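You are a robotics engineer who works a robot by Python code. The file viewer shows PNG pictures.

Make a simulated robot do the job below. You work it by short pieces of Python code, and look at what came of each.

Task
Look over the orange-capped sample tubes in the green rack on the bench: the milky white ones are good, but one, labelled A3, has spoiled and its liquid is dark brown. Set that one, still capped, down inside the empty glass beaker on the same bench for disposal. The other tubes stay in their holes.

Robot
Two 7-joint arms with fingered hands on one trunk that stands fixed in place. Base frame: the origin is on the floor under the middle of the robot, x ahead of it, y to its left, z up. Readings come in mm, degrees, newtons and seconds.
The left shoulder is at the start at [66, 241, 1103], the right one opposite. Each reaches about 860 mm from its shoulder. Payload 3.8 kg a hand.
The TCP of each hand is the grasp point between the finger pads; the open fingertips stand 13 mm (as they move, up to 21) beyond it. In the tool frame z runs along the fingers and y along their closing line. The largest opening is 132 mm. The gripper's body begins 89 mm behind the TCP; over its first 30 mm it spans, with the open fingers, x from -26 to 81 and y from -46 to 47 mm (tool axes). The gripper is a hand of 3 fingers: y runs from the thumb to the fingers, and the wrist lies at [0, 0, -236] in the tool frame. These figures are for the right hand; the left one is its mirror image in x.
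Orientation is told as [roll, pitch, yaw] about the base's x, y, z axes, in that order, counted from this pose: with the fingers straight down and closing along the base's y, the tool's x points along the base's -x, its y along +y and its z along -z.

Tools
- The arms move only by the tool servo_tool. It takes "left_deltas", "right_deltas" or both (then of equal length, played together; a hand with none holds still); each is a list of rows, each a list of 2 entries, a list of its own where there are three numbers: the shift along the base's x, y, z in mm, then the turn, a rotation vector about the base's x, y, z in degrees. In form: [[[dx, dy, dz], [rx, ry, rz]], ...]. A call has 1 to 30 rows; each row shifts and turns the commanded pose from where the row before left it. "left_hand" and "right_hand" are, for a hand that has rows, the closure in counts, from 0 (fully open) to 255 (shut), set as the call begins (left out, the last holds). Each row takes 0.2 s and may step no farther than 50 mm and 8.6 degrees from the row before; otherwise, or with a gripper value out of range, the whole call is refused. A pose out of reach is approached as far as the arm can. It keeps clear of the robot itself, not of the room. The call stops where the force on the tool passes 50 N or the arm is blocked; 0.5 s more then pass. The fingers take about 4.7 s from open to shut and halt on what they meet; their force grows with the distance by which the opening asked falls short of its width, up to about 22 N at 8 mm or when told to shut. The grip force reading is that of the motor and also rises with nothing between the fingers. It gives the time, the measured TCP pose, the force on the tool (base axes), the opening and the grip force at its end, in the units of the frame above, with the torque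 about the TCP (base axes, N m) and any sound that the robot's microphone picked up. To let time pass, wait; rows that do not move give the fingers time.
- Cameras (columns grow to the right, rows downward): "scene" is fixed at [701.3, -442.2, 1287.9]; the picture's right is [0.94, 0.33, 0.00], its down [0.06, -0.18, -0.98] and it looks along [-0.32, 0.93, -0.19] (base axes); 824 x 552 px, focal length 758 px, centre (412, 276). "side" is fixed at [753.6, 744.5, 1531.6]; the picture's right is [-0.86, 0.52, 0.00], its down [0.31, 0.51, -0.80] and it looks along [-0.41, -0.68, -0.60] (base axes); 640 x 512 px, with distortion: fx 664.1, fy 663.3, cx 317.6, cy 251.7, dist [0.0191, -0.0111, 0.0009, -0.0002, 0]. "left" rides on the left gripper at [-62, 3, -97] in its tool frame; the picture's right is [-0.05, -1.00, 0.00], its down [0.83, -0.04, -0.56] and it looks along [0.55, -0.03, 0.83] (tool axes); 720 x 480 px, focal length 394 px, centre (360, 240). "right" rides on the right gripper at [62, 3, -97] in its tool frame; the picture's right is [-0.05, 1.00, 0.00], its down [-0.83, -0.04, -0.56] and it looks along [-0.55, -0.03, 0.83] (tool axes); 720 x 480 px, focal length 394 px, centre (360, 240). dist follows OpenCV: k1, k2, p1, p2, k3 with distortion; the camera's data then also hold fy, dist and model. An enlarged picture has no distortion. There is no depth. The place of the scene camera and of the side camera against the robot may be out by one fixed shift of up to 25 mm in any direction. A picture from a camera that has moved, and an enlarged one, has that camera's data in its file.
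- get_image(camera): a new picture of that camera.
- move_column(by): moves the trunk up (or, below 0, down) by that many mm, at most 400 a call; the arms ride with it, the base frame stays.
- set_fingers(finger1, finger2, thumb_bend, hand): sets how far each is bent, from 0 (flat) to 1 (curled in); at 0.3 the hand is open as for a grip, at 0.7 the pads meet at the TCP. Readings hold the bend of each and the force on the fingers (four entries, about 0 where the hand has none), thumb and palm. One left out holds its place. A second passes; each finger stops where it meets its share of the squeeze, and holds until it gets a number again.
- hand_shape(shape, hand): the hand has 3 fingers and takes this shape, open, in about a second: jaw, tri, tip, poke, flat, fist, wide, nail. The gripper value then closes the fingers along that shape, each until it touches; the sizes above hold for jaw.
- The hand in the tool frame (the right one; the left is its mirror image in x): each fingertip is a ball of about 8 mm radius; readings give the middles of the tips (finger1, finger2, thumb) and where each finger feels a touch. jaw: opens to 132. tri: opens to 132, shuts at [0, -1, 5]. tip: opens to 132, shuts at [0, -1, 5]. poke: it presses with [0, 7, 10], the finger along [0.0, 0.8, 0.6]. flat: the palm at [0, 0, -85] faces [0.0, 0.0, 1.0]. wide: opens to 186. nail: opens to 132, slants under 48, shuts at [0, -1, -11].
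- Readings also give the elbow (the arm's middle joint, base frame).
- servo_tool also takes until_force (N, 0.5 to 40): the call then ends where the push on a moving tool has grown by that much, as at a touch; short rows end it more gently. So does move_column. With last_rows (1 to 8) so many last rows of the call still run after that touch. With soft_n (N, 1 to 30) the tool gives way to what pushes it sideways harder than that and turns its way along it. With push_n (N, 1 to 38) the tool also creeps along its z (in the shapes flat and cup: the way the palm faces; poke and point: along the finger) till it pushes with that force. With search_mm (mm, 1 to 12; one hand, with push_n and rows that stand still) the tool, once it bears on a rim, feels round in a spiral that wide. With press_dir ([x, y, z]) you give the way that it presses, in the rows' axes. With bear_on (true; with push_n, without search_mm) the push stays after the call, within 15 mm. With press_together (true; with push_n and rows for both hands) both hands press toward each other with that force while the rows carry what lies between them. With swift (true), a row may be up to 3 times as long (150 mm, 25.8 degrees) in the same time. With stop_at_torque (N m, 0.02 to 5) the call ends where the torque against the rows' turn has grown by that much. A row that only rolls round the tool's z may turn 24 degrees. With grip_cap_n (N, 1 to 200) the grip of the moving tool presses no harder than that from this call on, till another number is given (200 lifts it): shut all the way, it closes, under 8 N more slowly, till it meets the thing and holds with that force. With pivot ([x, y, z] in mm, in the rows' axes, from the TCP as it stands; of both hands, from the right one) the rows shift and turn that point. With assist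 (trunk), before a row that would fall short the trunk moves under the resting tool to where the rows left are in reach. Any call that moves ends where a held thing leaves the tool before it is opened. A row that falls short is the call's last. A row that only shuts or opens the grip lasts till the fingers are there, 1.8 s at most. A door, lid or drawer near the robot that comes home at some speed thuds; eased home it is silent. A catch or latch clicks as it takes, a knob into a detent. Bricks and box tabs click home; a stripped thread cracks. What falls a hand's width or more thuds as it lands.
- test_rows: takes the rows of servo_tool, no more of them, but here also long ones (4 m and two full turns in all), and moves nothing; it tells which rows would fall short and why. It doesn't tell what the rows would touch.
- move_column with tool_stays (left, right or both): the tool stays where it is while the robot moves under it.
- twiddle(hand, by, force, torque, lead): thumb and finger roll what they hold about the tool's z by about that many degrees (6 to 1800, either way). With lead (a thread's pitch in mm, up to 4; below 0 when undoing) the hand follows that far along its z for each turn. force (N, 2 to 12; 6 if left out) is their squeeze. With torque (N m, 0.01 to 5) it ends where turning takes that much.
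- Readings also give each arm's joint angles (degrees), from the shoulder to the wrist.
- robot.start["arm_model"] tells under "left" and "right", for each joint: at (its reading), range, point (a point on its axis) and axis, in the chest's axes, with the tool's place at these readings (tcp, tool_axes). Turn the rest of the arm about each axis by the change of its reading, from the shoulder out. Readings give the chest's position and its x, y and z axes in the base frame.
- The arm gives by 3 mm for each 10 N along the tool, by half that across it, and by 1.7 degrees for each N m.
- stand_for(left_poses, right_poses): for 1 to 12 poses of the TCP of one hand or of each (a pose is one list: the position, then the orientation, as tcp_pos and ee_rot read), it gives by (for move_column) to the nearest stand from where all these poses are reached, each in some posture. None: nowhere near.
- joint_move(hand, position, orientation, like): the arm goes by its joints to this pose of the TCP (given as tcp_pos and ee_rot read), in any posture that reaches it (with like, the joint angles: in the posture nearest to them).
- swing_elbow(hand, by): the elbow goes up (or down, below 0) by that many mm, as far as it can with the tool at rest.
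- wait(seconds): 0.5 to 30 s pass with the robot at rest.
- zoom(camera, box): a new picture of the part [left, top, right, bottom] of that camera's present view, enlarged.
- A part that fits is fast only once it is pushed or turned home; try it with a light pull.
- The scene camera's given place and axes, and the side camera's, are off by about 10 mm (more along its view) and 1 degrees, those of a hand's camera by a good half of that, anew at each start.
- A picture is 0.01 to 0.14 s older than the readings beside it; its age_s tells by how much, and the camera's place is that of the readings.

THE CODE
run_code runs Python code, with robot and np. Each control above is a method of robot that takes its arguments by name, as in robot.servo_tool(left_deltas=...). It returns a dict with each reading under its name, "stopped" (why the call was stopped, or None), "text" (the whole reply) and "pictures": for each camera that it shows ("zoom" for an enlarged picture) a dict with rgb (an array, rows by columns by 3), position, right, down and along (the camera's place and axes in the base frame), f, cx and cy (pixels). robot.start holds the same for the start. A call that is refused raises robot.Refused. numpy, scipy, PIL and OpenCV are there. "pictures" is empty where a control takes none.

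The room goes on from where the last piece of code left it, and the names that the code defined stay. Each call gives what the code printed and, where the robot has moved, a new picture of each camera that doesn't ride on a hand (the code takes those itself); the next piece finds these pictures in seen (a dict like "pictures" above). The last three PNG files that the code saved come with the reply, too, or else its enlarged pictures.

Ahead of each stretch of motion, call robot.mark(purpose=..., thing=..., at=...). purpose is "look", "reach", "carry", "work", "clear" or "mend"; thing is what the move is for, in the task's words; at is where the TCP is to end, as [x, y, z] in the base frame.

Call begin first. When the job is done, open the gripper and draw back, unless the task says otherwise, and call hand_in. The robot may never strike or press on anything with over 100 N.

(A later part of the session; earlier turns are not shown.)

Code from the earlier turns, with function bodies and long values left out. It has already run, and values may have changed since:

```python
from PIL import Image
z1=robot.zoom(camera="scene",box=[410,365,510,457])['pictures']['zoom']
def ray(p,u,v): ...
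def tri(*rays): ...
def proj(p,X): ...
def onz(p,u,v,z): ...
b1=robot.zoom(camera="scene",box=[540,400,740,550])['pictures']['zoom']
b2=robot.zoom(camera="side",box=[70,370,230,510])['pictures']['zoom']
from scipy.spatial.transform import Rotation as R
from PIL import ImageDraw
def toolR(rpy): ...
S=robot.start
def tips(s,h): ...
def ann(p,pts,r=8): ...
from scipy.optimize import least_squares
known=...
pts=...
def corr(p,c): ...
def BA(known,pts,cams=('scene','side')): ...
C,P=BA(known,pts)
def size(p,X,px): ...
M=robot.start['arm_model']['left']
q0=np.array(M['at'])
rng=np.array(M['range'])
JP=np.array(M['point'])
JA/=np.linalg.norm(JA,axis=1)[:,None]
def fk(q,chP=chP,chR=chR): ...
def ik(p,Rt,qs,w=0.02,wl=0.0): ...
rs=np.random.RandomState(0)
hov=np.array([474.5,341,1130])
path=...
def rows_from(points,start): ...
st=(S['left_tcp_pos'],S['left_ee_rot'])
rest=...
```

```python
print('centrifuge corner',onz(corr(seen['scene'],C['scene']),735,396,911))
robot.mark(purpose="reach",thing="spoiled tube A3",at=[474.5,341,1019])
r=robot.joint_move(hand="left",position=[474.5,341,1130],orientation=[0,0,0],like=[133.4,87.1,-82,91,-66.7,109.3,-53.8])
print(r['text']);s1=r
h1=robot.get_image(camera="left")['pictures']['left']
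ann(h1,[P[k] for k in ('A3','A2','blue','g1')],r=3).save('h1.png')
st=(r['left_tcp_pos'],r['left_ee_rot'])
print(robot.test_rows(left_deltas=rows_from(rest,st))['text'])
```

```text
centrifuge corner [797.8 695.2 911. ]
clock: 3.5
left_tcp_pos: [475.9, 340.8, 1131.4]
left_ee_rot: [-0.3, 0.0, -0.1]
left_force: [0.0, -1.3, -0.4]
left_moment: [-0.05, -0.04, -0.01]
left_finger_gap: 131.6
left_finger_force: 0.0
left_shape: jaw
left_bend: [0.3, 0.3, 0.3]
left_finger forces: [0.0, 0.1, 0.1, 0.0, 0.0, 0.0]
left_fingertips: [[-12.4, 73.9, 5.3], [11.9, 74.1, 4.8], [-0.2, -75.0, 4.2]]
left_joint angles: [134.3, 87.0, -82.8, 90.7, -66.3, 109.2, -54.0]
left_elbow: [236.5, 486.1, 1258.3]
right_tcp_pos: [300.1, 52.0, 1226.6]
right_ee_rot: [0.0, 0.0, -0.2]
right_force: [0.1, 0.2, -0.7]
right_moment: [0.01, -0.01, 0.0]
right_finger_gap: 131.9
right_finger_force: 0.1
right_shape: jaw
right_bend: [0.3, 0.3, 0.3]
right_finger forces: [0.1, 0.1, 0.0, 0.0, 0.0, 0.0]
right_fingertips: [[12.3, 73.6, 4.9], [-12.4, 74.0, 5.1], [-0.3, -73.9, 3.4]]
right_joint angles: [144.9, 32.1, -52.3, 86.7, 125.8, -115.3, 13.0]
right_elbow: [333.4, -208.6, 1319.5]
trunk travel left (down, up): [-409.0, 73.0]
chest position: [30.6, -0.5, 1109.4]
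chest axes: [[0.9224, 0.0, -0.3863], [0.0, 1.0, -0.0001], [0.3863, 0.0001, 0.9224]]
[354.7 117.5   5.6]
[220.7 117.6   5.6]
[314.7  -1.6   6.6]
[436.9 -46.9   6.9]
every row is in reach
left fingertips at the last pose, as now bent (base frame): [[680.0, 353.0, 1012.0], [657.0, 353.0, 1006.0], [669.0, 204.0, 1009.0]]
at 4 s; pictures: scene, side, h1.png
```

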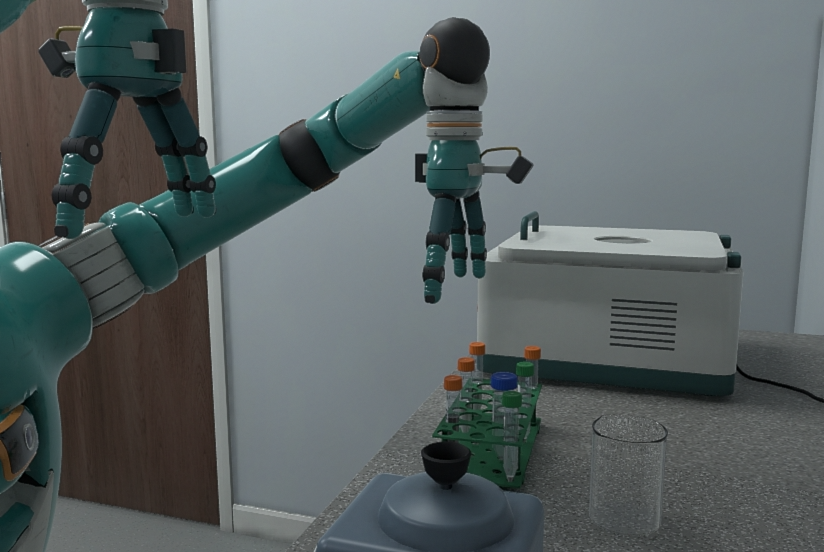

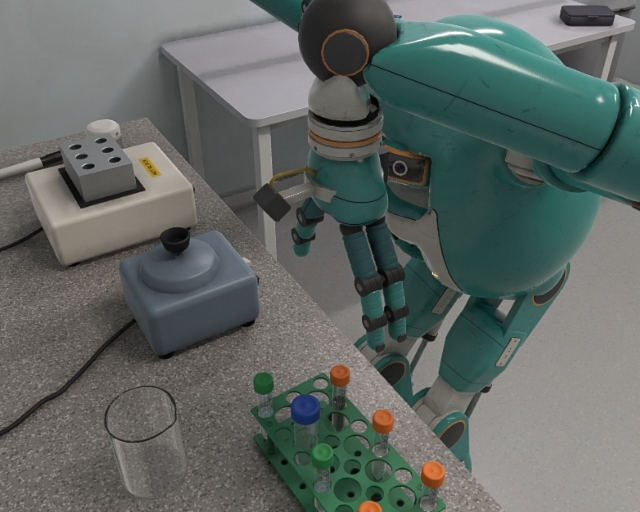

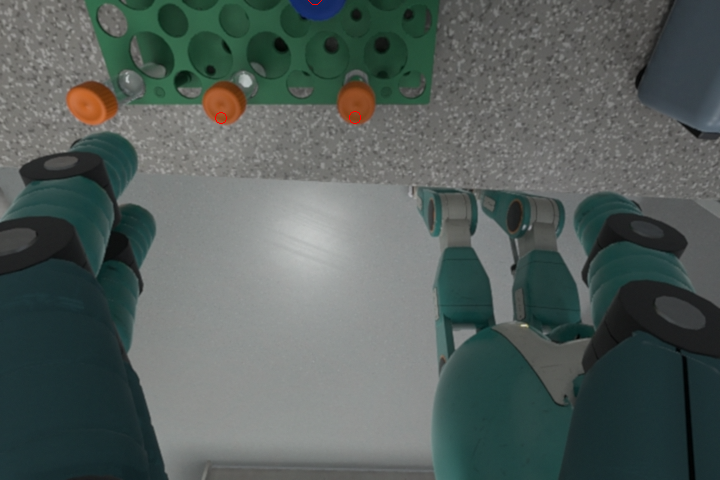

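```python
TL1=tips(s1,'left')
d1=robot.zoom(camera="scene",box=[385,222,523,314])['pictures']['zoom']
d2=robot.zoom(camera="side",box=[270,225,430,360])['pictures']['zoom']
d3=robot.zoom(camera="left",box=[190,0,450,173])['pictures']['zoom']
ann(corr(d1,C['scene']),TL1).save('d1.png');ann(corr(d2,C['side']),TL1).save('d2.png')
Image.fromarray(np.vstack([np.array(ann(h1,TL1)),np.array(ann(d3,[P['A3'],P['A2'],P['rc1']],r=1))])).save('d3.png')
```

```text
[576.3 295.8  40.7]
[457.  286.6  40.3]
[293.4 433.1  48. ]
[410.  444.4  35.2]
[497.2 404.9  34.7]
[130.5  89.4  29.7]
[ 96.5 172.6  28.7]
[119.9 245.2  25.6]
[605.  234.7  26.3]
[456.2 325.3   5.2]
[ 85.1 325.8   5.2]
[657.4 312.6   4.2]
at 4 s; pictures: d1.png, d2.png, d3.png
```

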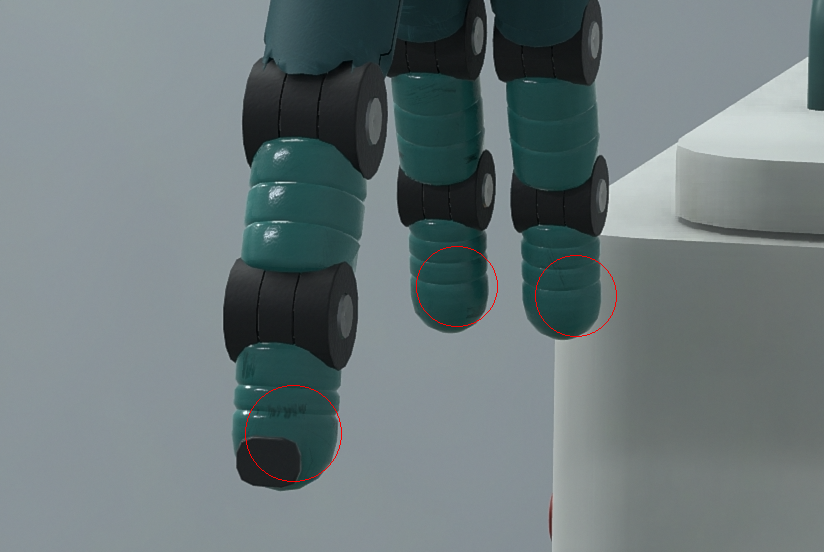

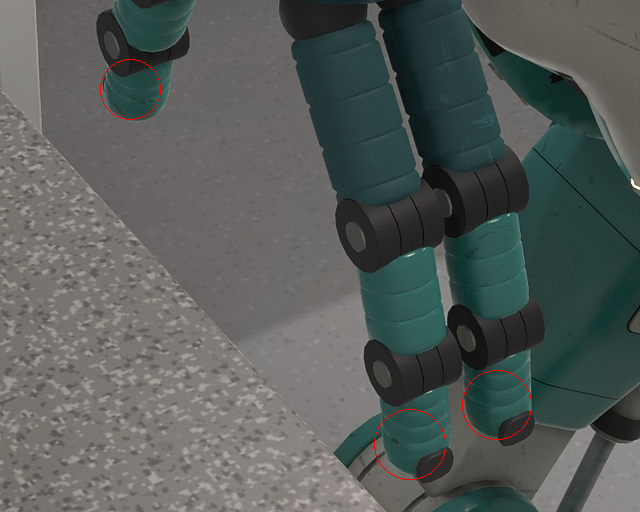

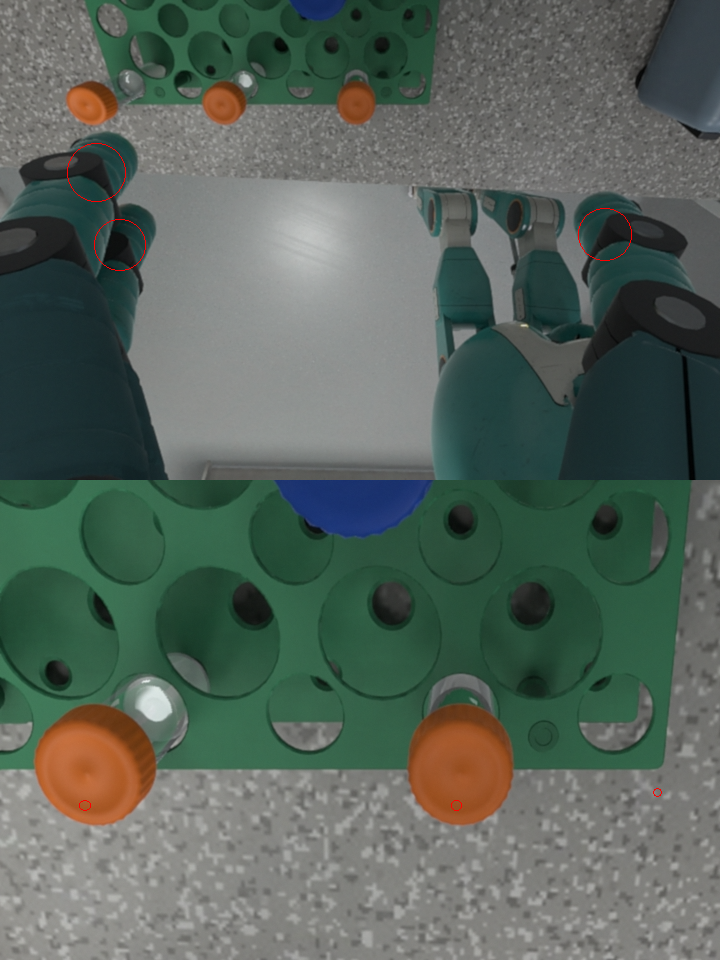

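```python
known+=[('scene',d1,TL1[0],(562,301)),('scene',d1,TL1[1],(448,293)),('scene',d1,TL1[2],(286,438)),
('side',d2,TL1[0],(417,444)),('side',d2,TL1[1],(499,406)),('side',d2,TL1[2],(137,90)),
('left',h1,TL1[0],(108,160)),('left',h1,TL1[1],(130,229)),('left',h1,TL1[2],(606,222))]
pts['A3'].append(('left',d3,(461,296)));pts['A2'].append(('left',d3,(89,295)));pts['rc1'].append(('left',d3,(664,288)))
C,P=BA(known,pts,('scene','side','left'))
def smooth(d,n,rot=(0,0,0)):
    s=np.linspace(0,1,n+1);s=3*s**2-2*s**3
    return [[(np.array(d,float)*k).tolist(),(np.array(rot,float)*k).tolist()] for k in np.diff(s)]
def show(r):
    print('stopped',r['stopped']);print('\n'.join(l for l in r['text'].split('\n') if not l.startswith(('right','chest','trunk'))))
tgt=np.array([P['A3'][0],P['A3'][1]-2.3,1050])
assert np.linalg.norm(tgt[:2]-[475,341])<5
robot.mark(purpose="reach",thing="spoiled tube A3",at=[float(tgt[0]),float(tgt[1]),1020])
r=robot.servo_tool(left_deltas=smooth(tgt-np.array(s1['left_tcp_pos']),14),left_hand=175);show(r);s2=r
TL2=tips(s2,'left')
e1=robot.zoom(camera="scene",box=[385,315,523,407])['pictures']['zoom']
e2=robot.zoom(camera="side",box=[275,290,415,402])['pictures']['zoom']
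h2=robot.get_image(camera="left")['pictures']['left']
ann(corr(e1,C['scene']),TL2).save('e1.png');ann(corr(e2,C['side']),TL2).save('e2.png');ann(corr(h2,C['left']),TL2+[P['A3']]).save('e3.png')
```

```text
cost 9.4 {'scene': array([-8. , -0.6,  2.2,  0.2,  0.6, -0.1]), 'side': array([ 8.7, -4.9,  3.7,  0.2, -0.2,  0.4]), 'left': array([-1.5,  4. , -2.2, -0. ,  0. , -0.1])}
A3 [ 477.1  343.5 1017.5] [0.6 0.6 0.7]
blue [ 530.6  363.7 1019.1] [0.7 0.8 0.8]
A2 [ 473.6  415.  1017.5] [0.6 0.6 0.7]
A1 [ 469.7  486.6 1017.2] [0.7 0.8 0.8]
g1 [ 550.   310.6 1018.1] [0.7 0.9 0.8]
g2 [ 544.7  418.5 1017.7] [0.7 0.8 0.8]
rc1 [467.5 295.2 966.4] [0.7 0.7 0.8]
rc2 [563.3 300.4 967.5] [0.8 0.9 0.9]
rim [ 672.2  279.3 1007.7] [0.9 1.1 1.1]
bot [672.3 278.9 913.7] [1.  1.  1.1]
stopped None
clock: 6.8
left_tcp_pos: [476.6, 341.1, 1049.1]
left_ee_rot: [-0.3, 0.0, -0.1]
left_force: [0.2, -0.1, 0.1]
left_moment: [0.01, 0.01, 0.0]
left_finger_gap: 40.0
left_finger_force: 0.0
left_shape: jaw
left_bend: [0.57, 0.57, 0.58]
left_finger forces: [0.0, 0.0, 0.0, 0.0, 0.0, 0.0]
left_fingertips: [[-12.2, 28.6, 6.0], [11.9, 29.0, 5.6], [0.3, -29.2, 4.8]]
left_joint angles: [125.1, 90.5, -84.0, 100.0, -69.3, 98.2, -52.5]
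left_elbow: [226.8, 501.3, 1233.7]
left joints allow a turn about the tool's z of: [120.0, -220.0]
[505.5 213.1  41.8]
[384.8 198.9  41.4]
[357.8 284.3  44.4]
[318.4 389.3  37.1]
[411.9 346.2  36.5]
[227.4 203.5  34.7]
[268.7 163.3  27.3]
[272.8 233.1  24.5]
[457.1 211.7  25.6]
[356.5 169.4  21.9]
at 7 s; pictures: scene, side, e1.png, e2.png, e3.png
```

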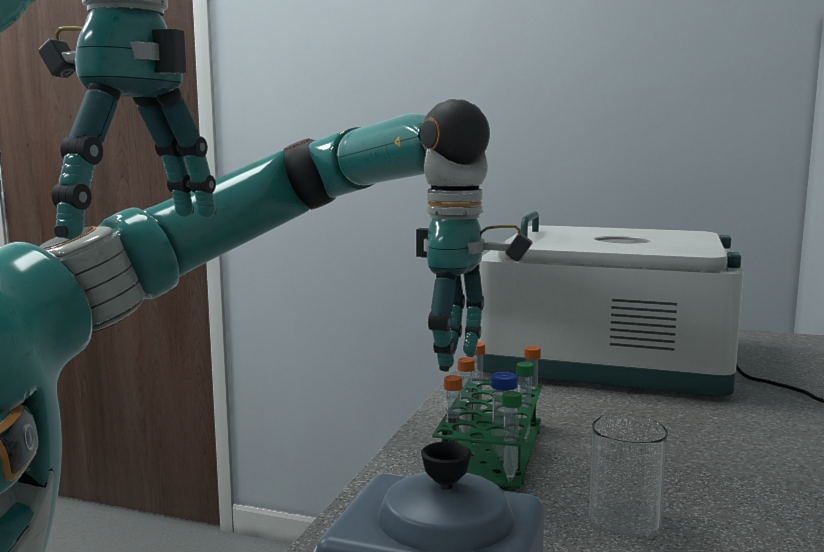

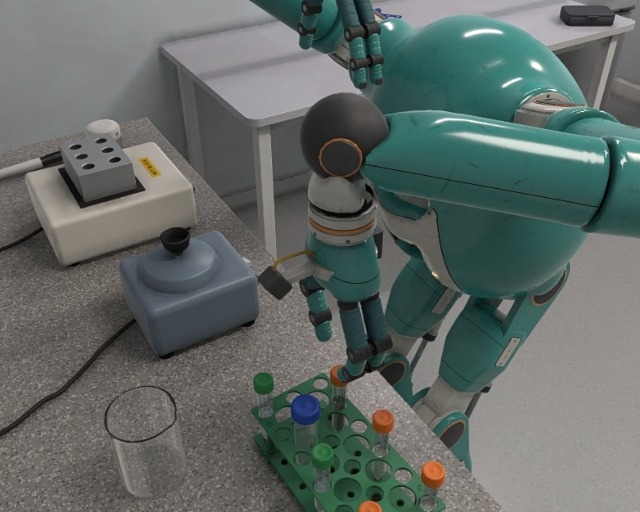

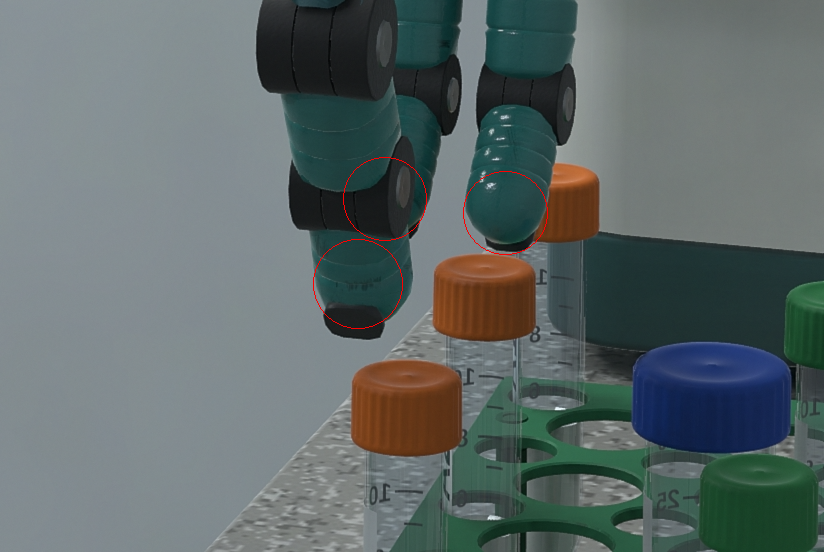

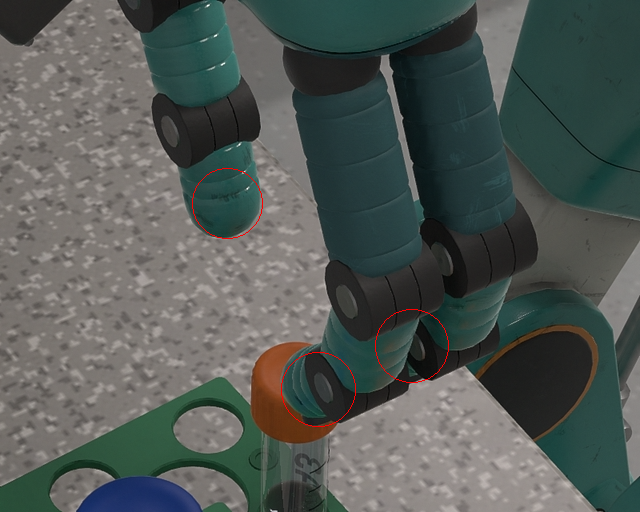

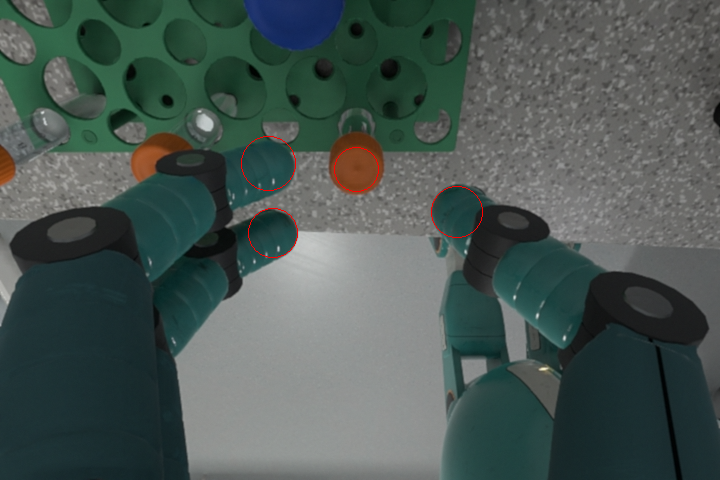

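```python
E1,E2,H2=corr(e1,C['scene']),corr(e2,C['side']),corr(h2,C['left'])
def totool(s,X): return toolR(s['left_ee_rot']).T@(np.array(X)-np.array(s['left_tcp_pos']))
for nm,rr in (('thumb distal',[ray(E1,403,186),ray(E2,169,132),ray(H2,513,220)]),('thumb mid',[ray(E1,384,43),ray(H2,648,302)]),('f1 distal',[ray(E1,568,102),ray(E2,323,388),ray(H2,190,160)]),('f1 mid',[ray(E2,346,301),ray(H2,71,229)])):
    X,e=tri(*rr);print(nm,totool(s2,X),e)
f1=robot.zoom(camera="left",box=[230,90,500,270])['pictures']['zoom']
ann(corr(f1,C['left']),TL2+[P['A3']]).save('f1.png')
print('cap height',size(z1,P['A3'],137-79)/np.cos(np.radians(18.5)))
def circ(p,c,rad,im):
    d=ImageDraw.Draw(im)
    for t in np.linspace(0,2*np.pi,40):
        u,v=proj(p,np.array(c)+rad*np.array([np.cos(t),np.sin(t),0]));d.ellipse([u-1,v-1,u+1,v+1],fill=(255,0,0))
for nm,p,c in (('b1',b1,'scene'),('b2',b2,'side')):
    im=Image.fromarray(p['rgb']).copy();circ(corr(p,C[c]),P['rim'],35.5,im);circ(corr(p,C[c]),P['bot'],35,im);im.save(nm+'.png')
```

```text
thumb distal [-10.2 -37.2 -16.5] [0.1, 0.3, 0.2]
thumb mid [-10.7 -53.2 -46.5] [0.1, 0.1]
f1 distal [-20.5  43.1 -13. ] [0.1, 0.4, 0.3]
f1 mid [-21.3  51.1 -46.1] [0.2, 0.2]
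[103.2 195.5  72.8]
[114.3 381.5  65.4]
[605.7 324.5  68.4]
[337.4 211.7  58.4]
cap height 11.45589048000807
at 7 s; pictures: f1.png, b1.png, b2.png
```

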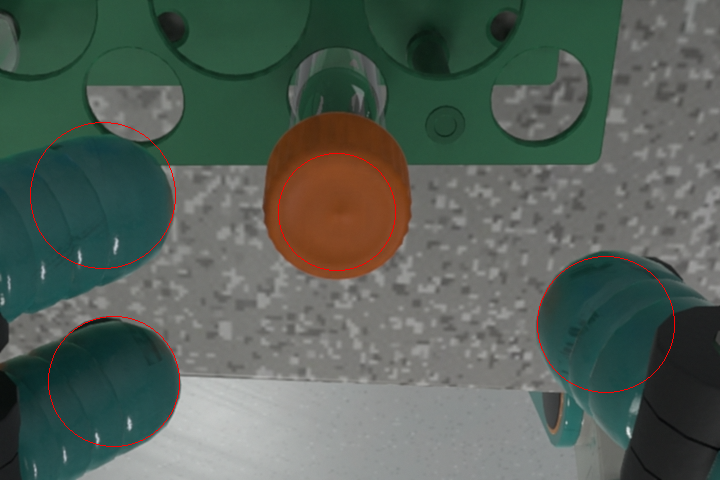

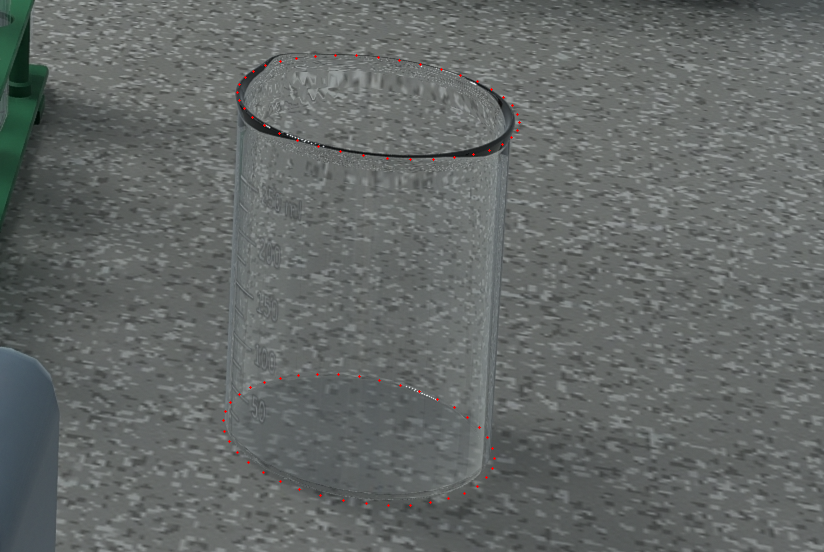

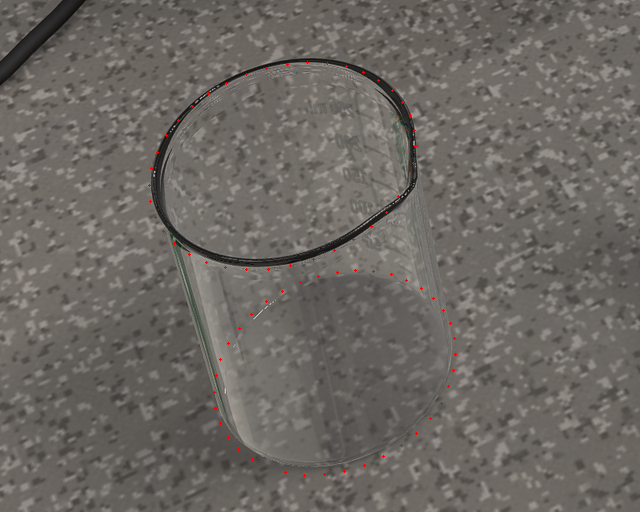

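```python
g=np.array([477.3,341.0,1017.3])
robot.mark(purpose="reach",thing="spoiled tube A3",at=g.tolist())
r=robot.servo_tool(left_deltas=smooth(g-np.array(s2['left_tcp_pos']),5));show(r)
assert r['stopped'] is None and np.linalg.norm(np.array(r['left_tcp_pos'])-g)<2
r=robot.servo_tool(left_deltas=[[[0,0,0],[0,0,0]]],left_hand=255,grip_cap_n=10);show(r);s3=r
e1=robot.zoom(camera="scene",box=[385,340,535,440])['pictures']['zoom']
f1=robot.zoom(camera="left",box=[230,110,500,290])['pictures']['zoom']
```

```text
stopped None
clock: 8.1
left_tcp_pos: [475.6, 341.0, 1016.8]
left_ee_rot: [-0.3, 0.0, -0.1]
left_force: [0.0, 0.9, 0.2]
left_moment: [0.0, 0.0, 0.02]
left_finger_gap: 40.0
left_finger_force: 0.1
left_shape: jaw
left_bend: [0.57, 0.57, 0.58]
left_finger forces: [0.0, 0.0, 0.0, 0.1, 0.0, 0.0]
left_fingertips: [[-12.2, 28.6, 6.0], [11.9, 29.0, 5.6], [0.3, -29.2, 4.8]]
left_joint angles: [122.7, 91.1, -86.7, 102.7, -70.7, 93.2, -52.2]
left_elbow: [224.9, 501.3, 1224.9]
left joints allow a turn about the tool's z of: [120.0, -220.0]
stopped None
clock: 9.9
left_tcp_pos: [475.5, 341.1, 1017.0]
left_ee_rot: [-0.3, 0.0, -0.1]
left_force: [-0.3, 0.1, -1.2]
left_mean force: [-0.13, 0.05, 0.09]
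left_moment: [-0.01, 0.02, 0.01]
left_finger_gap: 11.7
left_finger_force: 6.6
left_shape: jaw
left_bend: [0.65, 0.65, 0.68]
left_finger forces: [3.7, 3.3, 0.1, 0.0, 6.5, 0.1]
left_fingertips: [[-12.6, 15.6, 5.3], [12.5, 16.0, 5.1], [0.4, -13.7, 4.1]]
left_touch: [[-7.7, 10.7, 4.6], [6.5, 13.5, 5.6], [-0.7, -6.3, 4.5]]
left_joint angles: [122.7, 91.1, -86.6, 102.7, -70.8, 93.2, -52.2]
left_elbow: [222.6, 503.8, 1226.0]
left joints allow a turn about the tool's z of: [120.0, -220.0]
at 10 s; pictures: scene, side, 062_zoom.png, 063_zoom.png
```

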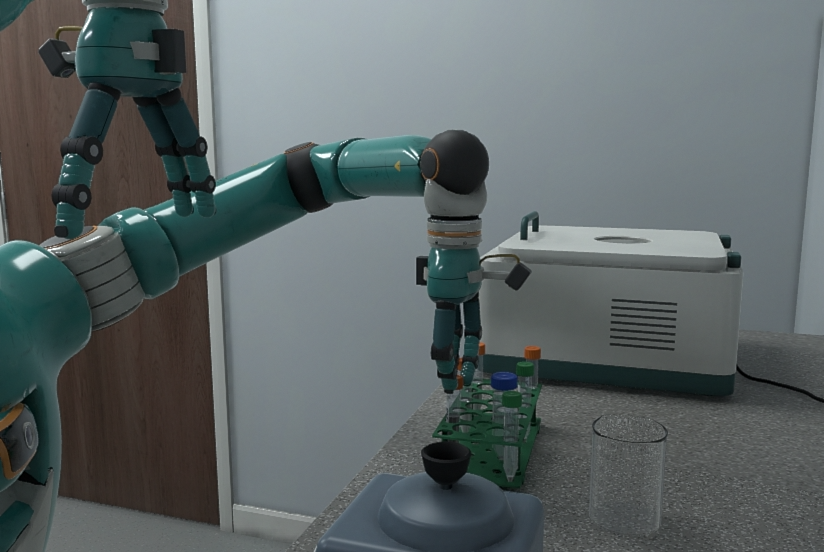

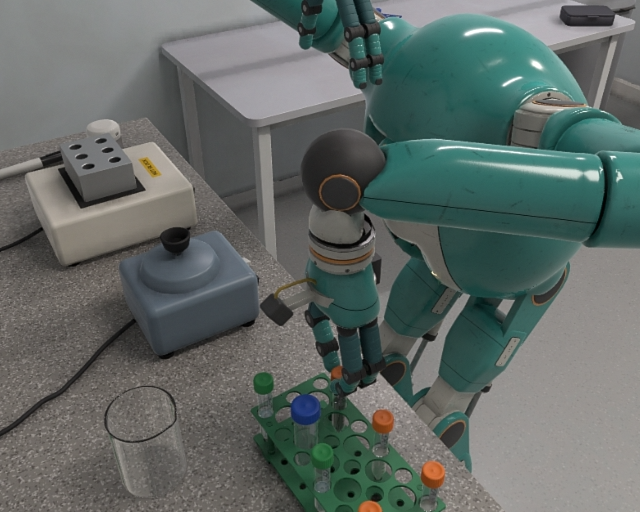

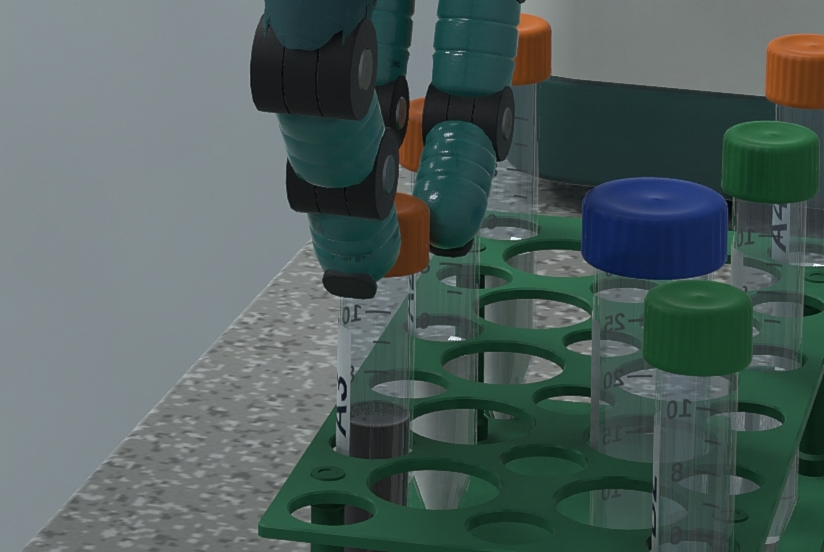

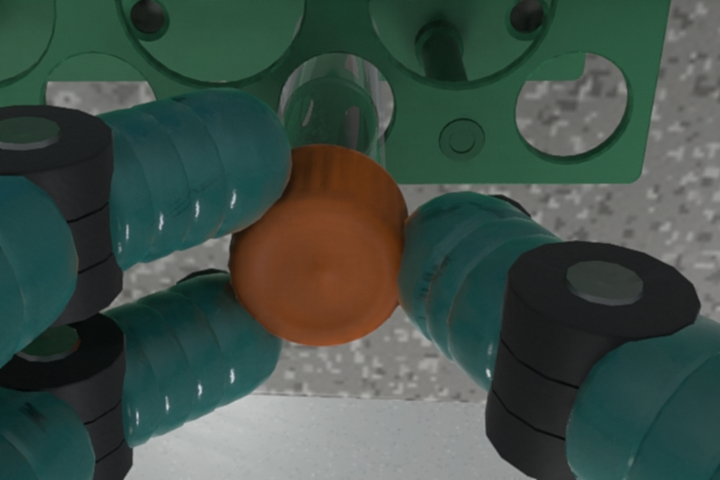

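```python
robot.mark(purpose="carry",thing="spoiled tube A3",at=[671,276,1017])
r=robot.servo_tool(left_deltas=smooth([0,-0.8,122],13));show(r);s4=r
e1=robot.zoom(camera="scene",box=[370,250,580,390])['pictures']['zoom']
e2=robot.zoom(camera="side",box=[270,265,430,393])['pictures']['zoom']
f1=robot.zoom(camera="left",box=[200,60,530,280])['pictures']['zoom']
```

```text
stopped None
clock: 12.8
left_tcp_pos: [476.7, 341.2, 1138.7]
left_ee_rot: [0.2, 0.1, -0.1]
left_force: [0.1, 0.8, 0.2]
left_moment: [0.0, -0.03, -0.02]
left_finger_gap: 11.7
left_finger_force: 7.2
left_shape: jaw
left_bend: [0.65, 0.66, 0.68]
left_finger forces: [5.1, 3.7, 0.0, 0.0, 6.5, 0.1]
left_fingertips: [[-12.6, 15.6, 5.3], [13.1, 15.0, 5.4], [-0.5, -12.3, 4.0]]
left_touch: [[-7.9, 11.5, 5.3], [6.7, 12.4, 5.1], [-0.9, -6.0, 3.5]]
left_joint angles: [134.4, 85.8, -82.1, 88.7, -66.7, 110.7, -54.4]
left_elbow: [238.7, 475.3, 1259.1]
left joints allow a turn about the tool's z of: [120.0, -230.0]
at 13 s; pictures: scene, side, 066_zoom.png, 067_zoom.png, 068_zoom.png
```

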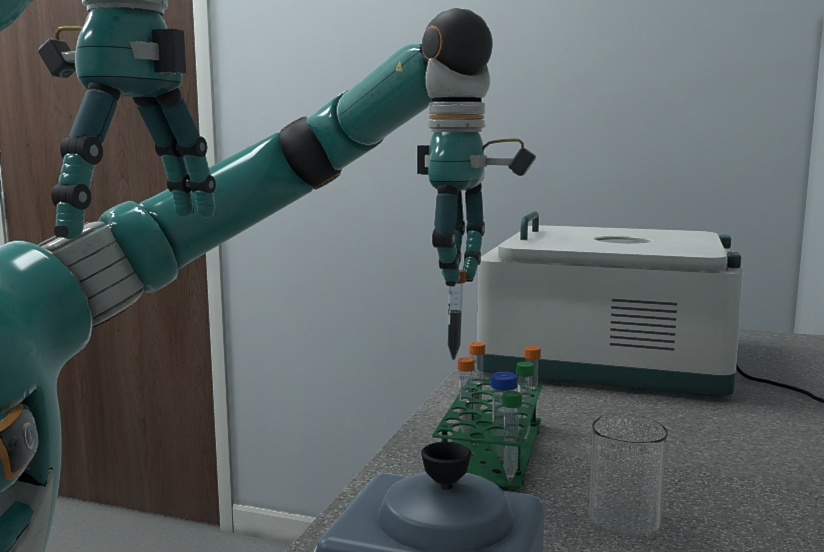

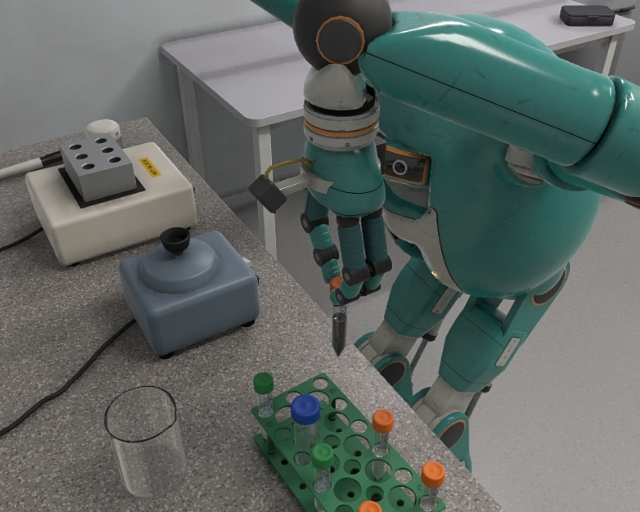

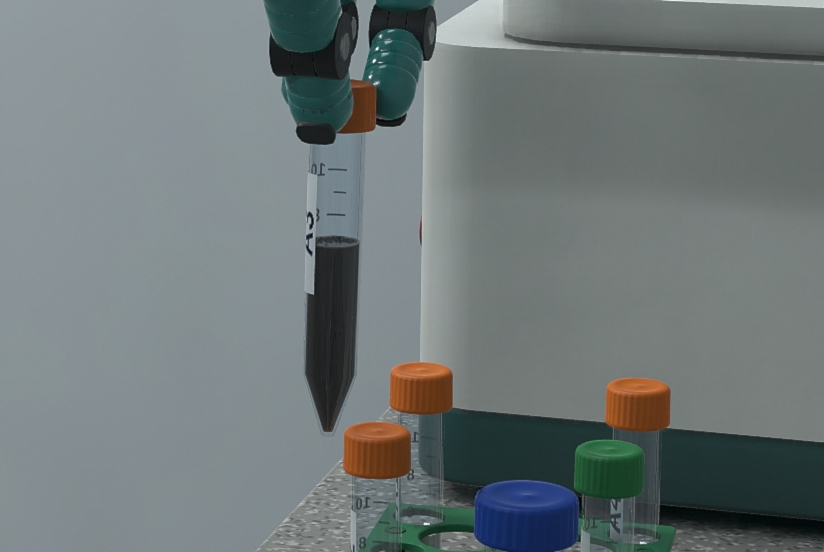

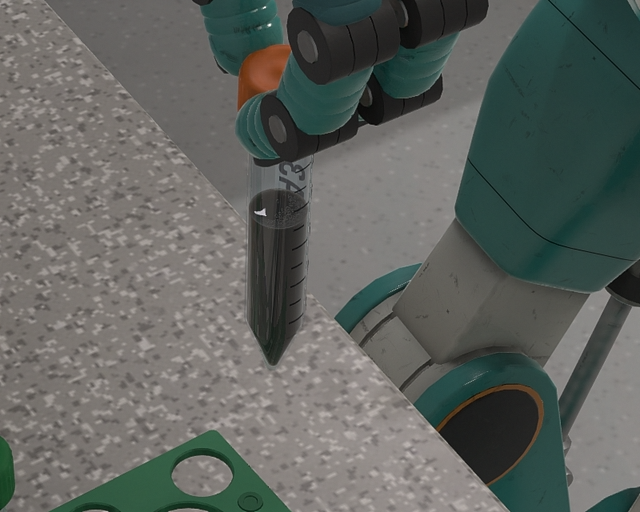

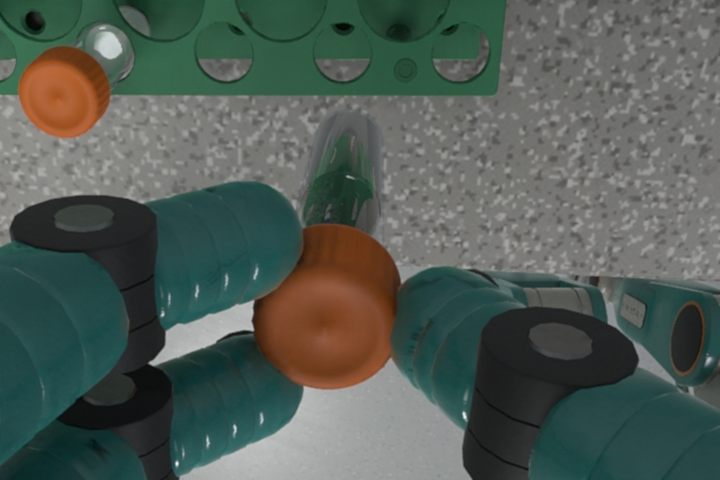

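```python
E1,E2,F1=corr(e1,C['scene']),corr(e2,C['side']),corr(f1,C['left'])
tip,e=tri(ray(E1,328,436),ray(E2,273,364));tipT=totool(s4,tip);print('tip',tip,e,tipT)
X,e=tri(ray(E1,429,34),ray(E2,278,129),ray(F1,84,217));kn=totool(s4,X);print('f1 knuckle',kn,e)
X,e=tri(ray(E1,344,48),ray(F1,561,341));kt=totool(s4,X);print('thumb knuckle',kt,e)
print('cap top',totool(s4,onz(F1,326,326,1139.3)))
# rim fit
B1,B2=corr(b1,C['scene']),corr(b2,C['side'])
rp=[(B1,(240,98)),(B1,(262,127)),(B1,(330,148)),(B1,(410,156)),(B1,(480,151)),(B1,(511,122)),(B1,(480,87)),(B1,(420,65)),
(B2,(156,190)),(B2,(181,241)),(B2,(250,262)),(B2,(300,256)),(B2,(200,99)),(B2,(300,61)),(B2,(370,77)),(B2,(407,118))]
s=least_squares(lambda x:[np.linalg.norm(onz(p,*uv,x[2])[:2]-x[:2])-x[3] for p,uv in rp],[672,279,1007,35]);print('rim',s.x,s.fun);rim=s.x
# clearance of fingers to rim
def clearance(tcp,tilt,op=0):
    Rt=toolR([0,-tilt,0]);T=np.array(s4['left_fingertips']);out=[]
    K=[np.array([-12.5,kn[1],kn[2]]),np.array([12.5,kn[1],kn[2]]),np.array([0,kt[1],kt[2]])]
    def dist(x):
        X=tcp+Rt@x;rr=np.linalg.norm(X[:2]-rim[:2]);return np.hypot(rr-rim[3],max(0,X[2]-rim[2]))-1.4
    for t,k,rad,sg in zip(T,K,(8,8,9),(1,1,-1)):
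        o=np.array([0,sg*op/2,0])
        out.append(min([dist(t+(k-t)*u+o)-rad for u in np.linspace(0,1,12)]+[dist(k+o+np.array([dx,(rad+1)*np.cos(a_),(rad+1)*np.sin(a_)])) for dx in np.linspace(-rad,rad,7) for a_ in np.linspace(0,np.pi,13)]))
    return np.array(out)
for tilt in (4,7,10,13):
    Rt=toolR([0,-tilt,0])
    for dx in (-3,0,3):
        tcp=np.array([rim[0]+dx,rim[1]-3,915-(Rt@tipT)[2]])
        print(tilt,tcp,'tip',tcp+Rt@tipT,clearance(tcp,tilt),clearance(tcp,tilt,8))
```

```text
tip [ 477.8  340.6 1038.1] [0.2, 0.2] [ -1.3  -0.9 100.6]
f1 knuckle [-21.3  30.9 -10.8] [0.7, 0.3, 0.9]
thumb knuckle [-11.2 -24.6 -15.2] [0.4, 0.4]
cap top [-3.8  3.1 -0.6]
rim [ 671.5  278.3 1008.    34.5] [-0.1  1.8 -0.2 -1.2  0.6 -0.4 -0.3  0.5 -0.4  0.5  0.  -0.   0.4  0.2 -0.8 -0.6]
4 [ 668.5  275.3 1015.3] tip [676.8 274.4 915. ] [6.9 3.2 7.3] [4.1 0.8 4. ]
4 [ 671.5  275.3 1015.3] tip [679.8 274.4 915. ] [5.8 4.7 7.5] [3.1 2.1 4.2]
4 [ 674.5  275.3 1015.3] tip [682.8 274.4 915. ] [4.2 5.7 7.3] [1.7 3.  4. ]
7 [ 668.5  275.3 1014.7] tip [682.1 274.4 915. ] [7.  2.4 7. ] [4.2 0.  3.7]
7 [ 671.5  275.3 1014.7] tip [685.1 274.4 915. ] [5.9 3.8 7.2] [3.1 1.2 3.8]
7 [ 674.5  275.3 1014.7] tip [688.1 274.4 915. ] [4.3 4.8 7. ] [1.8 2.2 3.7]
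10 [ 668.5  275.3 1013.8] tip [687.3 274.4 915. ] [7.  1.4 6.5] [ 4.1 -1.   3.2]
10 [ 671.5  275.3 1013.8] tip [690.3 274.4 915. ] [5.8 2.7 6.7] [3.1 0.2 3.4]
10 [ 674.5  275.3 1013.8] tip [693.3 274.4 915. ] [4.2 3.  6.6] [1.7 1.1 3.2]
13 [ 668.5  275.3 1012.7] tip [692.4 274.4 915. ] [6.8 0.2 5.8] [ 3.9 -2.2  2.6]
13 [ 671.5  275.3 1012.7] tip [695.4 274.4 915. ] [5.6 0.5 6.1] [ 2.8 -1.1  2.8]
13 [ 674.5  275.3 1012.7] tip [698.4 274.4 915. ] [4.  0.8 6. ] [ 1.4 -0.2  2.7]
at 13 s; pictures: none, as the robot has not moved
```

```python
from scipy.interpolate import PchipInterpolator
p0=np.array(s4['left_tcp_pos'])
K=np.array([[*p0,0],[560,311,1141,6],[630,285,1137,10.5],[653,277,1118,10.5],[664,275.5,1075,8.5],[673,274.2,1026,6]])
f=PchipInterpolator([0,.27,.5,.62,.8,1],K)
n=22;u=np.linspace(0,1,n+1)[1:];u=3*u**2-2*u**3
W=[(k[:3],[0,-k[3],0]) for k in f(u)]
for x,rpy in W:
    t=x+toolR(rpy)@tipT;print(x,round(rpy[1],1),'tip',t,'off centre',round(np.linalg.norm(t[:2]-rim[:2]),1))
    assert t[2]>1030 or np.linalg.norm(t[:2]-rim[:2])<16
rows=rows_from(W,(s4['left_tcp_pos'],s4['left_ee_rot']))
tt=robot.test_rows(left_deltas=rows+[[[0,0,-14],[0,0,0]]])['text'];print(tt)
if tt.startswith('every row'):
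    robot.mark(purpose="carry",thing="spoiled tube A3",at=[673,274.2,1015])
    r=robot.servo_tool(left_deltas=rows);show(r);s5=r
    e1=robot.zoom(camera="scene",box=[510,365,760,545])['pictures']['zoom']
    e2=robot.zoom(camera="side",box=[50,350,250,510])['pictures']['zoom']
    f1=robot.zoom(camera="left",box=[120,20,600,340])['pictures']['zoom']
```

```text
[ 478.6  340.5 1138.8] -0.1 tip [ 480.1  339.6 1038.2] off centre 201.0
[ 483.9  338.6 1139.2] -0.5 tip [ 486.2  337.7 1038.6] off centre 194.6
[ 492.4  335.6 1139.7] -1.2 tip [ 495.8  334.6 1039.1] off centre 184.5
[ 503.7  331.5 1140.2] -2.0 tip [ 508.5  330.5 1039.7] off centre 171.1
[ 517.4  326.5 1140.6] -3.0 tip [ 524.   325.6 1040.2] off centre 154.9
[ 533.2  320.8 1140.9] -4.1 tip [ 541.7  319.9 1040.6] off centre 136.3
[ 550.6  314.5 1141. ] -5.4 tip [ 561.2  313.5 1041. ] off centre 115.8
[ 569.6  307.5 1140.9] -6.7 tip [ 582.6  306.5 1041.2] off centre 93.3
[ 590.7  299.5 1140.3] -8.4 tip [ 606.6  298.6 1041. ] off centre 68.0
[ 611.9  291.6 1139. ] -9.8 tip [ 630.3  290.7 1040.1] off centre 43.0
[ 630.  285. 1137.] -10.5 tip [ 649.6  284.1 1038.3] off centre 22.7
[ 645.1  279.4 1128.3] -10.5 tip [ 664.7  278.5 1029.6] off centre 6.8
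[ 654.4  276.8 1115.1] -10.5 tip [ 673.9  275.8 1016.4] off centre 3.4
[ 658.9  276.1 1100.3] -9.9 tip [ 677.5  275.2 1001.5] off centre 6.7
[ 662.1  275.8 1084.8] -9.0 tip [679.1 274.8 985.7] off centre 8.4
[ 664.9  275.4 1070.8] -8.3 tip [680.7 274.4 971.4] off centre 9.9
[ 667.4  275.  1058.4] -7.7 tip [682.1 274.1 958.8] off centre 11.4
[ 669.5  274.7 1047.5] -7.1 tip [683.2 273.8 947.8] off centre 12.5
[ 671.   274.5 1038.5] -6.7 tip [684.  273.5 938.8] off centre 13.3
[ 672.1  274.3 1031.8] -6.3 tip [684.4 273.4 931.9] off centre 13.8
[ 672.8  274.2 1027.5] -6.1 tip [684.7 273.3 927.6] off centre 14.1
[ 673.   274.2 1026. ] -6.0 tip [684.8 273.3 926.1] off centre 14.2
every row is in reach
left fingertips at the last pose, as now bent (base frame): [[685.0, 289.0, 1008.0], [661.0, 288.0, 1006.0], [673.0, 261.0, 1008.0]]
stopped None
clock: 17.7
left_tcp_pos: [672.7, 272.0, 1024.5]
left_ee_rot: [-0.4, -5.9, 0.2]
left_force: [-0.2, 0.6, -0.1]
left_moment: [0.04, -0.02, 0.04]
left_finger_gap: 12.3
left_finger_force: 6.5
left_shape: jaw
left_bend: [0.65, 0.66, 0.68]
left_finger forces: [5.3, 3.7, 0.1, 0.0, 6.7, 0.0]
left_fingertips: [[-12.6, 15.6, 5.3], [13.1, 15.0, 5.4], [0.3, -13.1, 3.1]]
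left_touch: [[-7.4, 10.9, 5.4], [7.1, 11.6, 5.3], [-1.1, -6.5, 3.8]]
left_joint angles: [121.2, 54.3, -83.8, 49.0, -78.6, 92.9, -68.6]
left_elbow: [364.5, 353.6, 1212.9]
left joints allow a turn about the tool's z of: [100.0, -240.0]
at 18 s; pictures: scene, side, 072_zoom.png, 073_zoom.png, 074_zoom.png
```

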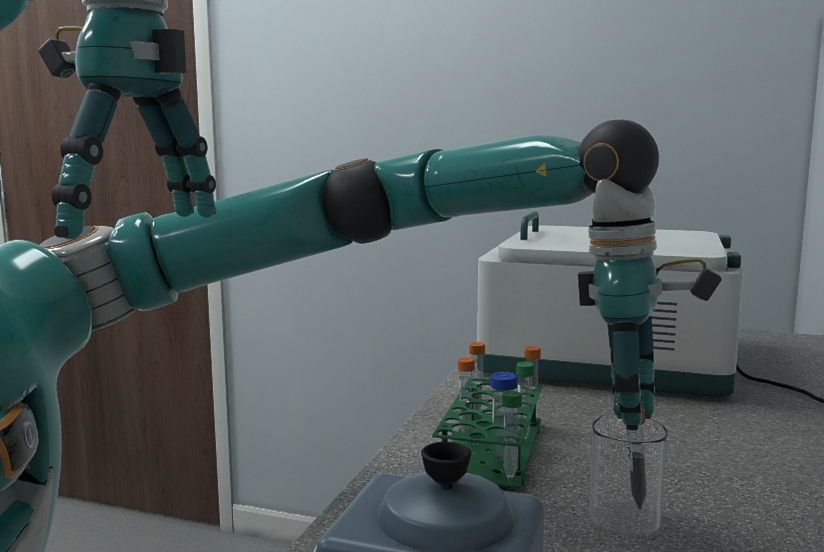

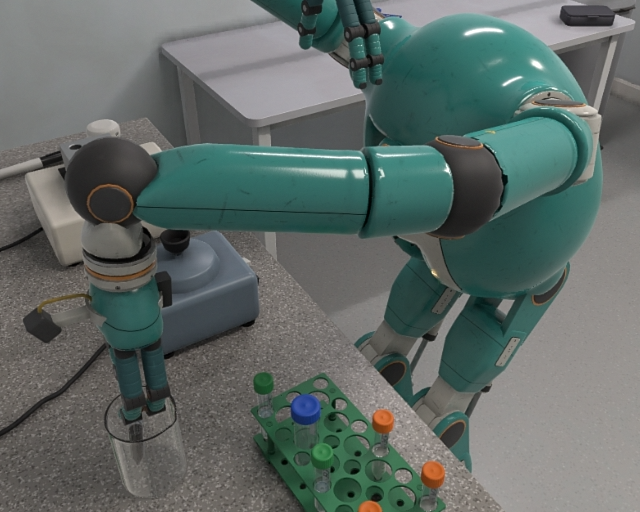

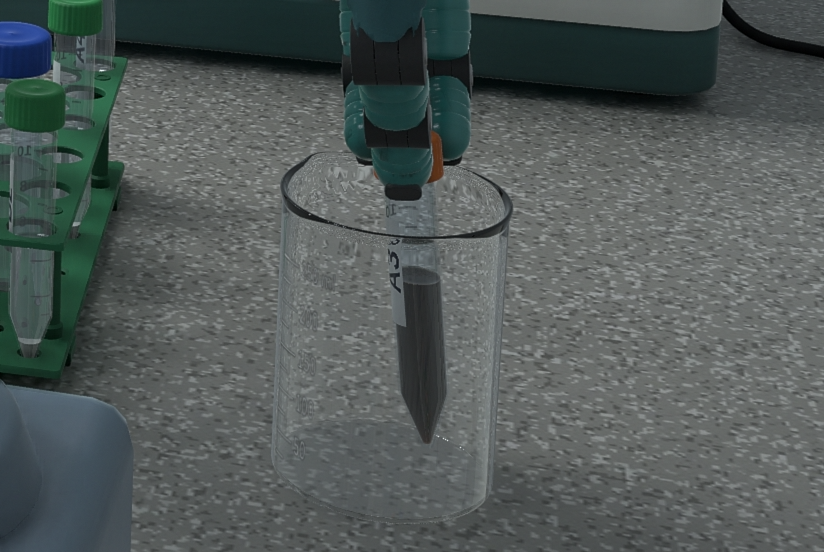

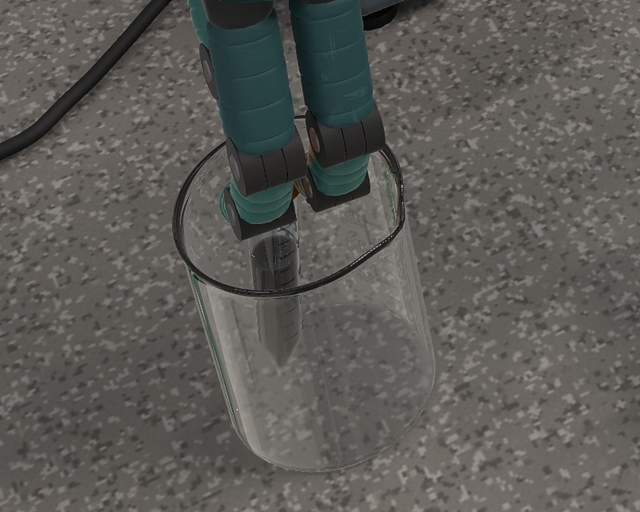

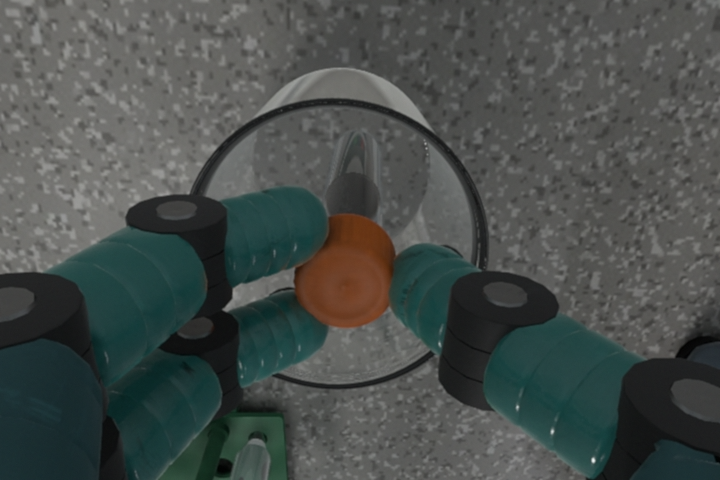

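```python
F1=corr(f1,C['left'])
rp2=[(340,102),(260,120),(200,178),(420,127),(470,190),(484,250),(400,373),(330,386),(280,377)]
s=least_squares(lambda x:[np.linalg.norm(onz(F1,*uv,1008)[:2]-x[:2])-x[2] for uv in rp2],[672,279,35]);print('rim by hand cam',s.x,s.fun)
d=s.x[:2]+[1.5,-4.5]-np.array(s5['left_tcp_pos'][:2]);print(d)
assert np.linalg.norm(d)<5
rows=[[[d[0]/3,d[1]/3,-2],[0,0,0]]]*3+[[[0,0,-0.8],[0,0,0]]]*7
robot.mark(purpose="carry",thing="spoiled tube A3",at=[673,274,1015])
r=robot.servo_tool(left_deltas=rows,until_force=1.5);show(r);s6=r
e1=robot.zoom(camera="scene",box=[510,365,760,545])['pictures']['zoom']
e2=robot.zoom(camera="side",box=[50,350,250,510])['pictures']['zoom']
f1=robot.zoom(camera="left",box=[120,20,600,340])['pictures']['zoom']
```

```text
rim by hand cam [673.5 279.3  33.6] [ 0.1 -0.1 -0.1  0.4 -0.3 -0.   0.  -0.1  0.2]
[2.3 2.8]
stopped None
clock: 20.3
left_tcp_pos: [674.5, 277.1, 1014.3]
left_ee_rot: [-0.4, -6.0, 0.2]
left_force: [0.3, -0.3, 1.0]
left_moment: [0.04, 0.03, 0.04]
left_finger_gap: 12.4
left_finger_force: 6.6
left_shape: jaw
left_bend: [0.65, 0.66, 0.68]
left_finger forces: [5.5, 3.9, 0.1, 0.0, 6.9, 0.0]
left_fingertips: [[-12.6, 15.6, 5.3], [13.1, 15.0, 5.4], [0.3, -13.1, 3.1]]
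left_touch: [[-7.7, 10.8, 4.5], [6.8, 11.0, 4.7], [-1.5, -4.9, 4.0]]
left_joint angles: [120.1, 54.3, -83.9, 48.7, -78.9, 91.8, -69.1]
left_elbow: [365.7, 357.7, 1206.7]
left joints allow a turn about the tool's z of: [100.0, -240.0]
at 21 s; pictures: scene, side, 077_zoom.png, 078_zoom.png, 079_zoom.png
```

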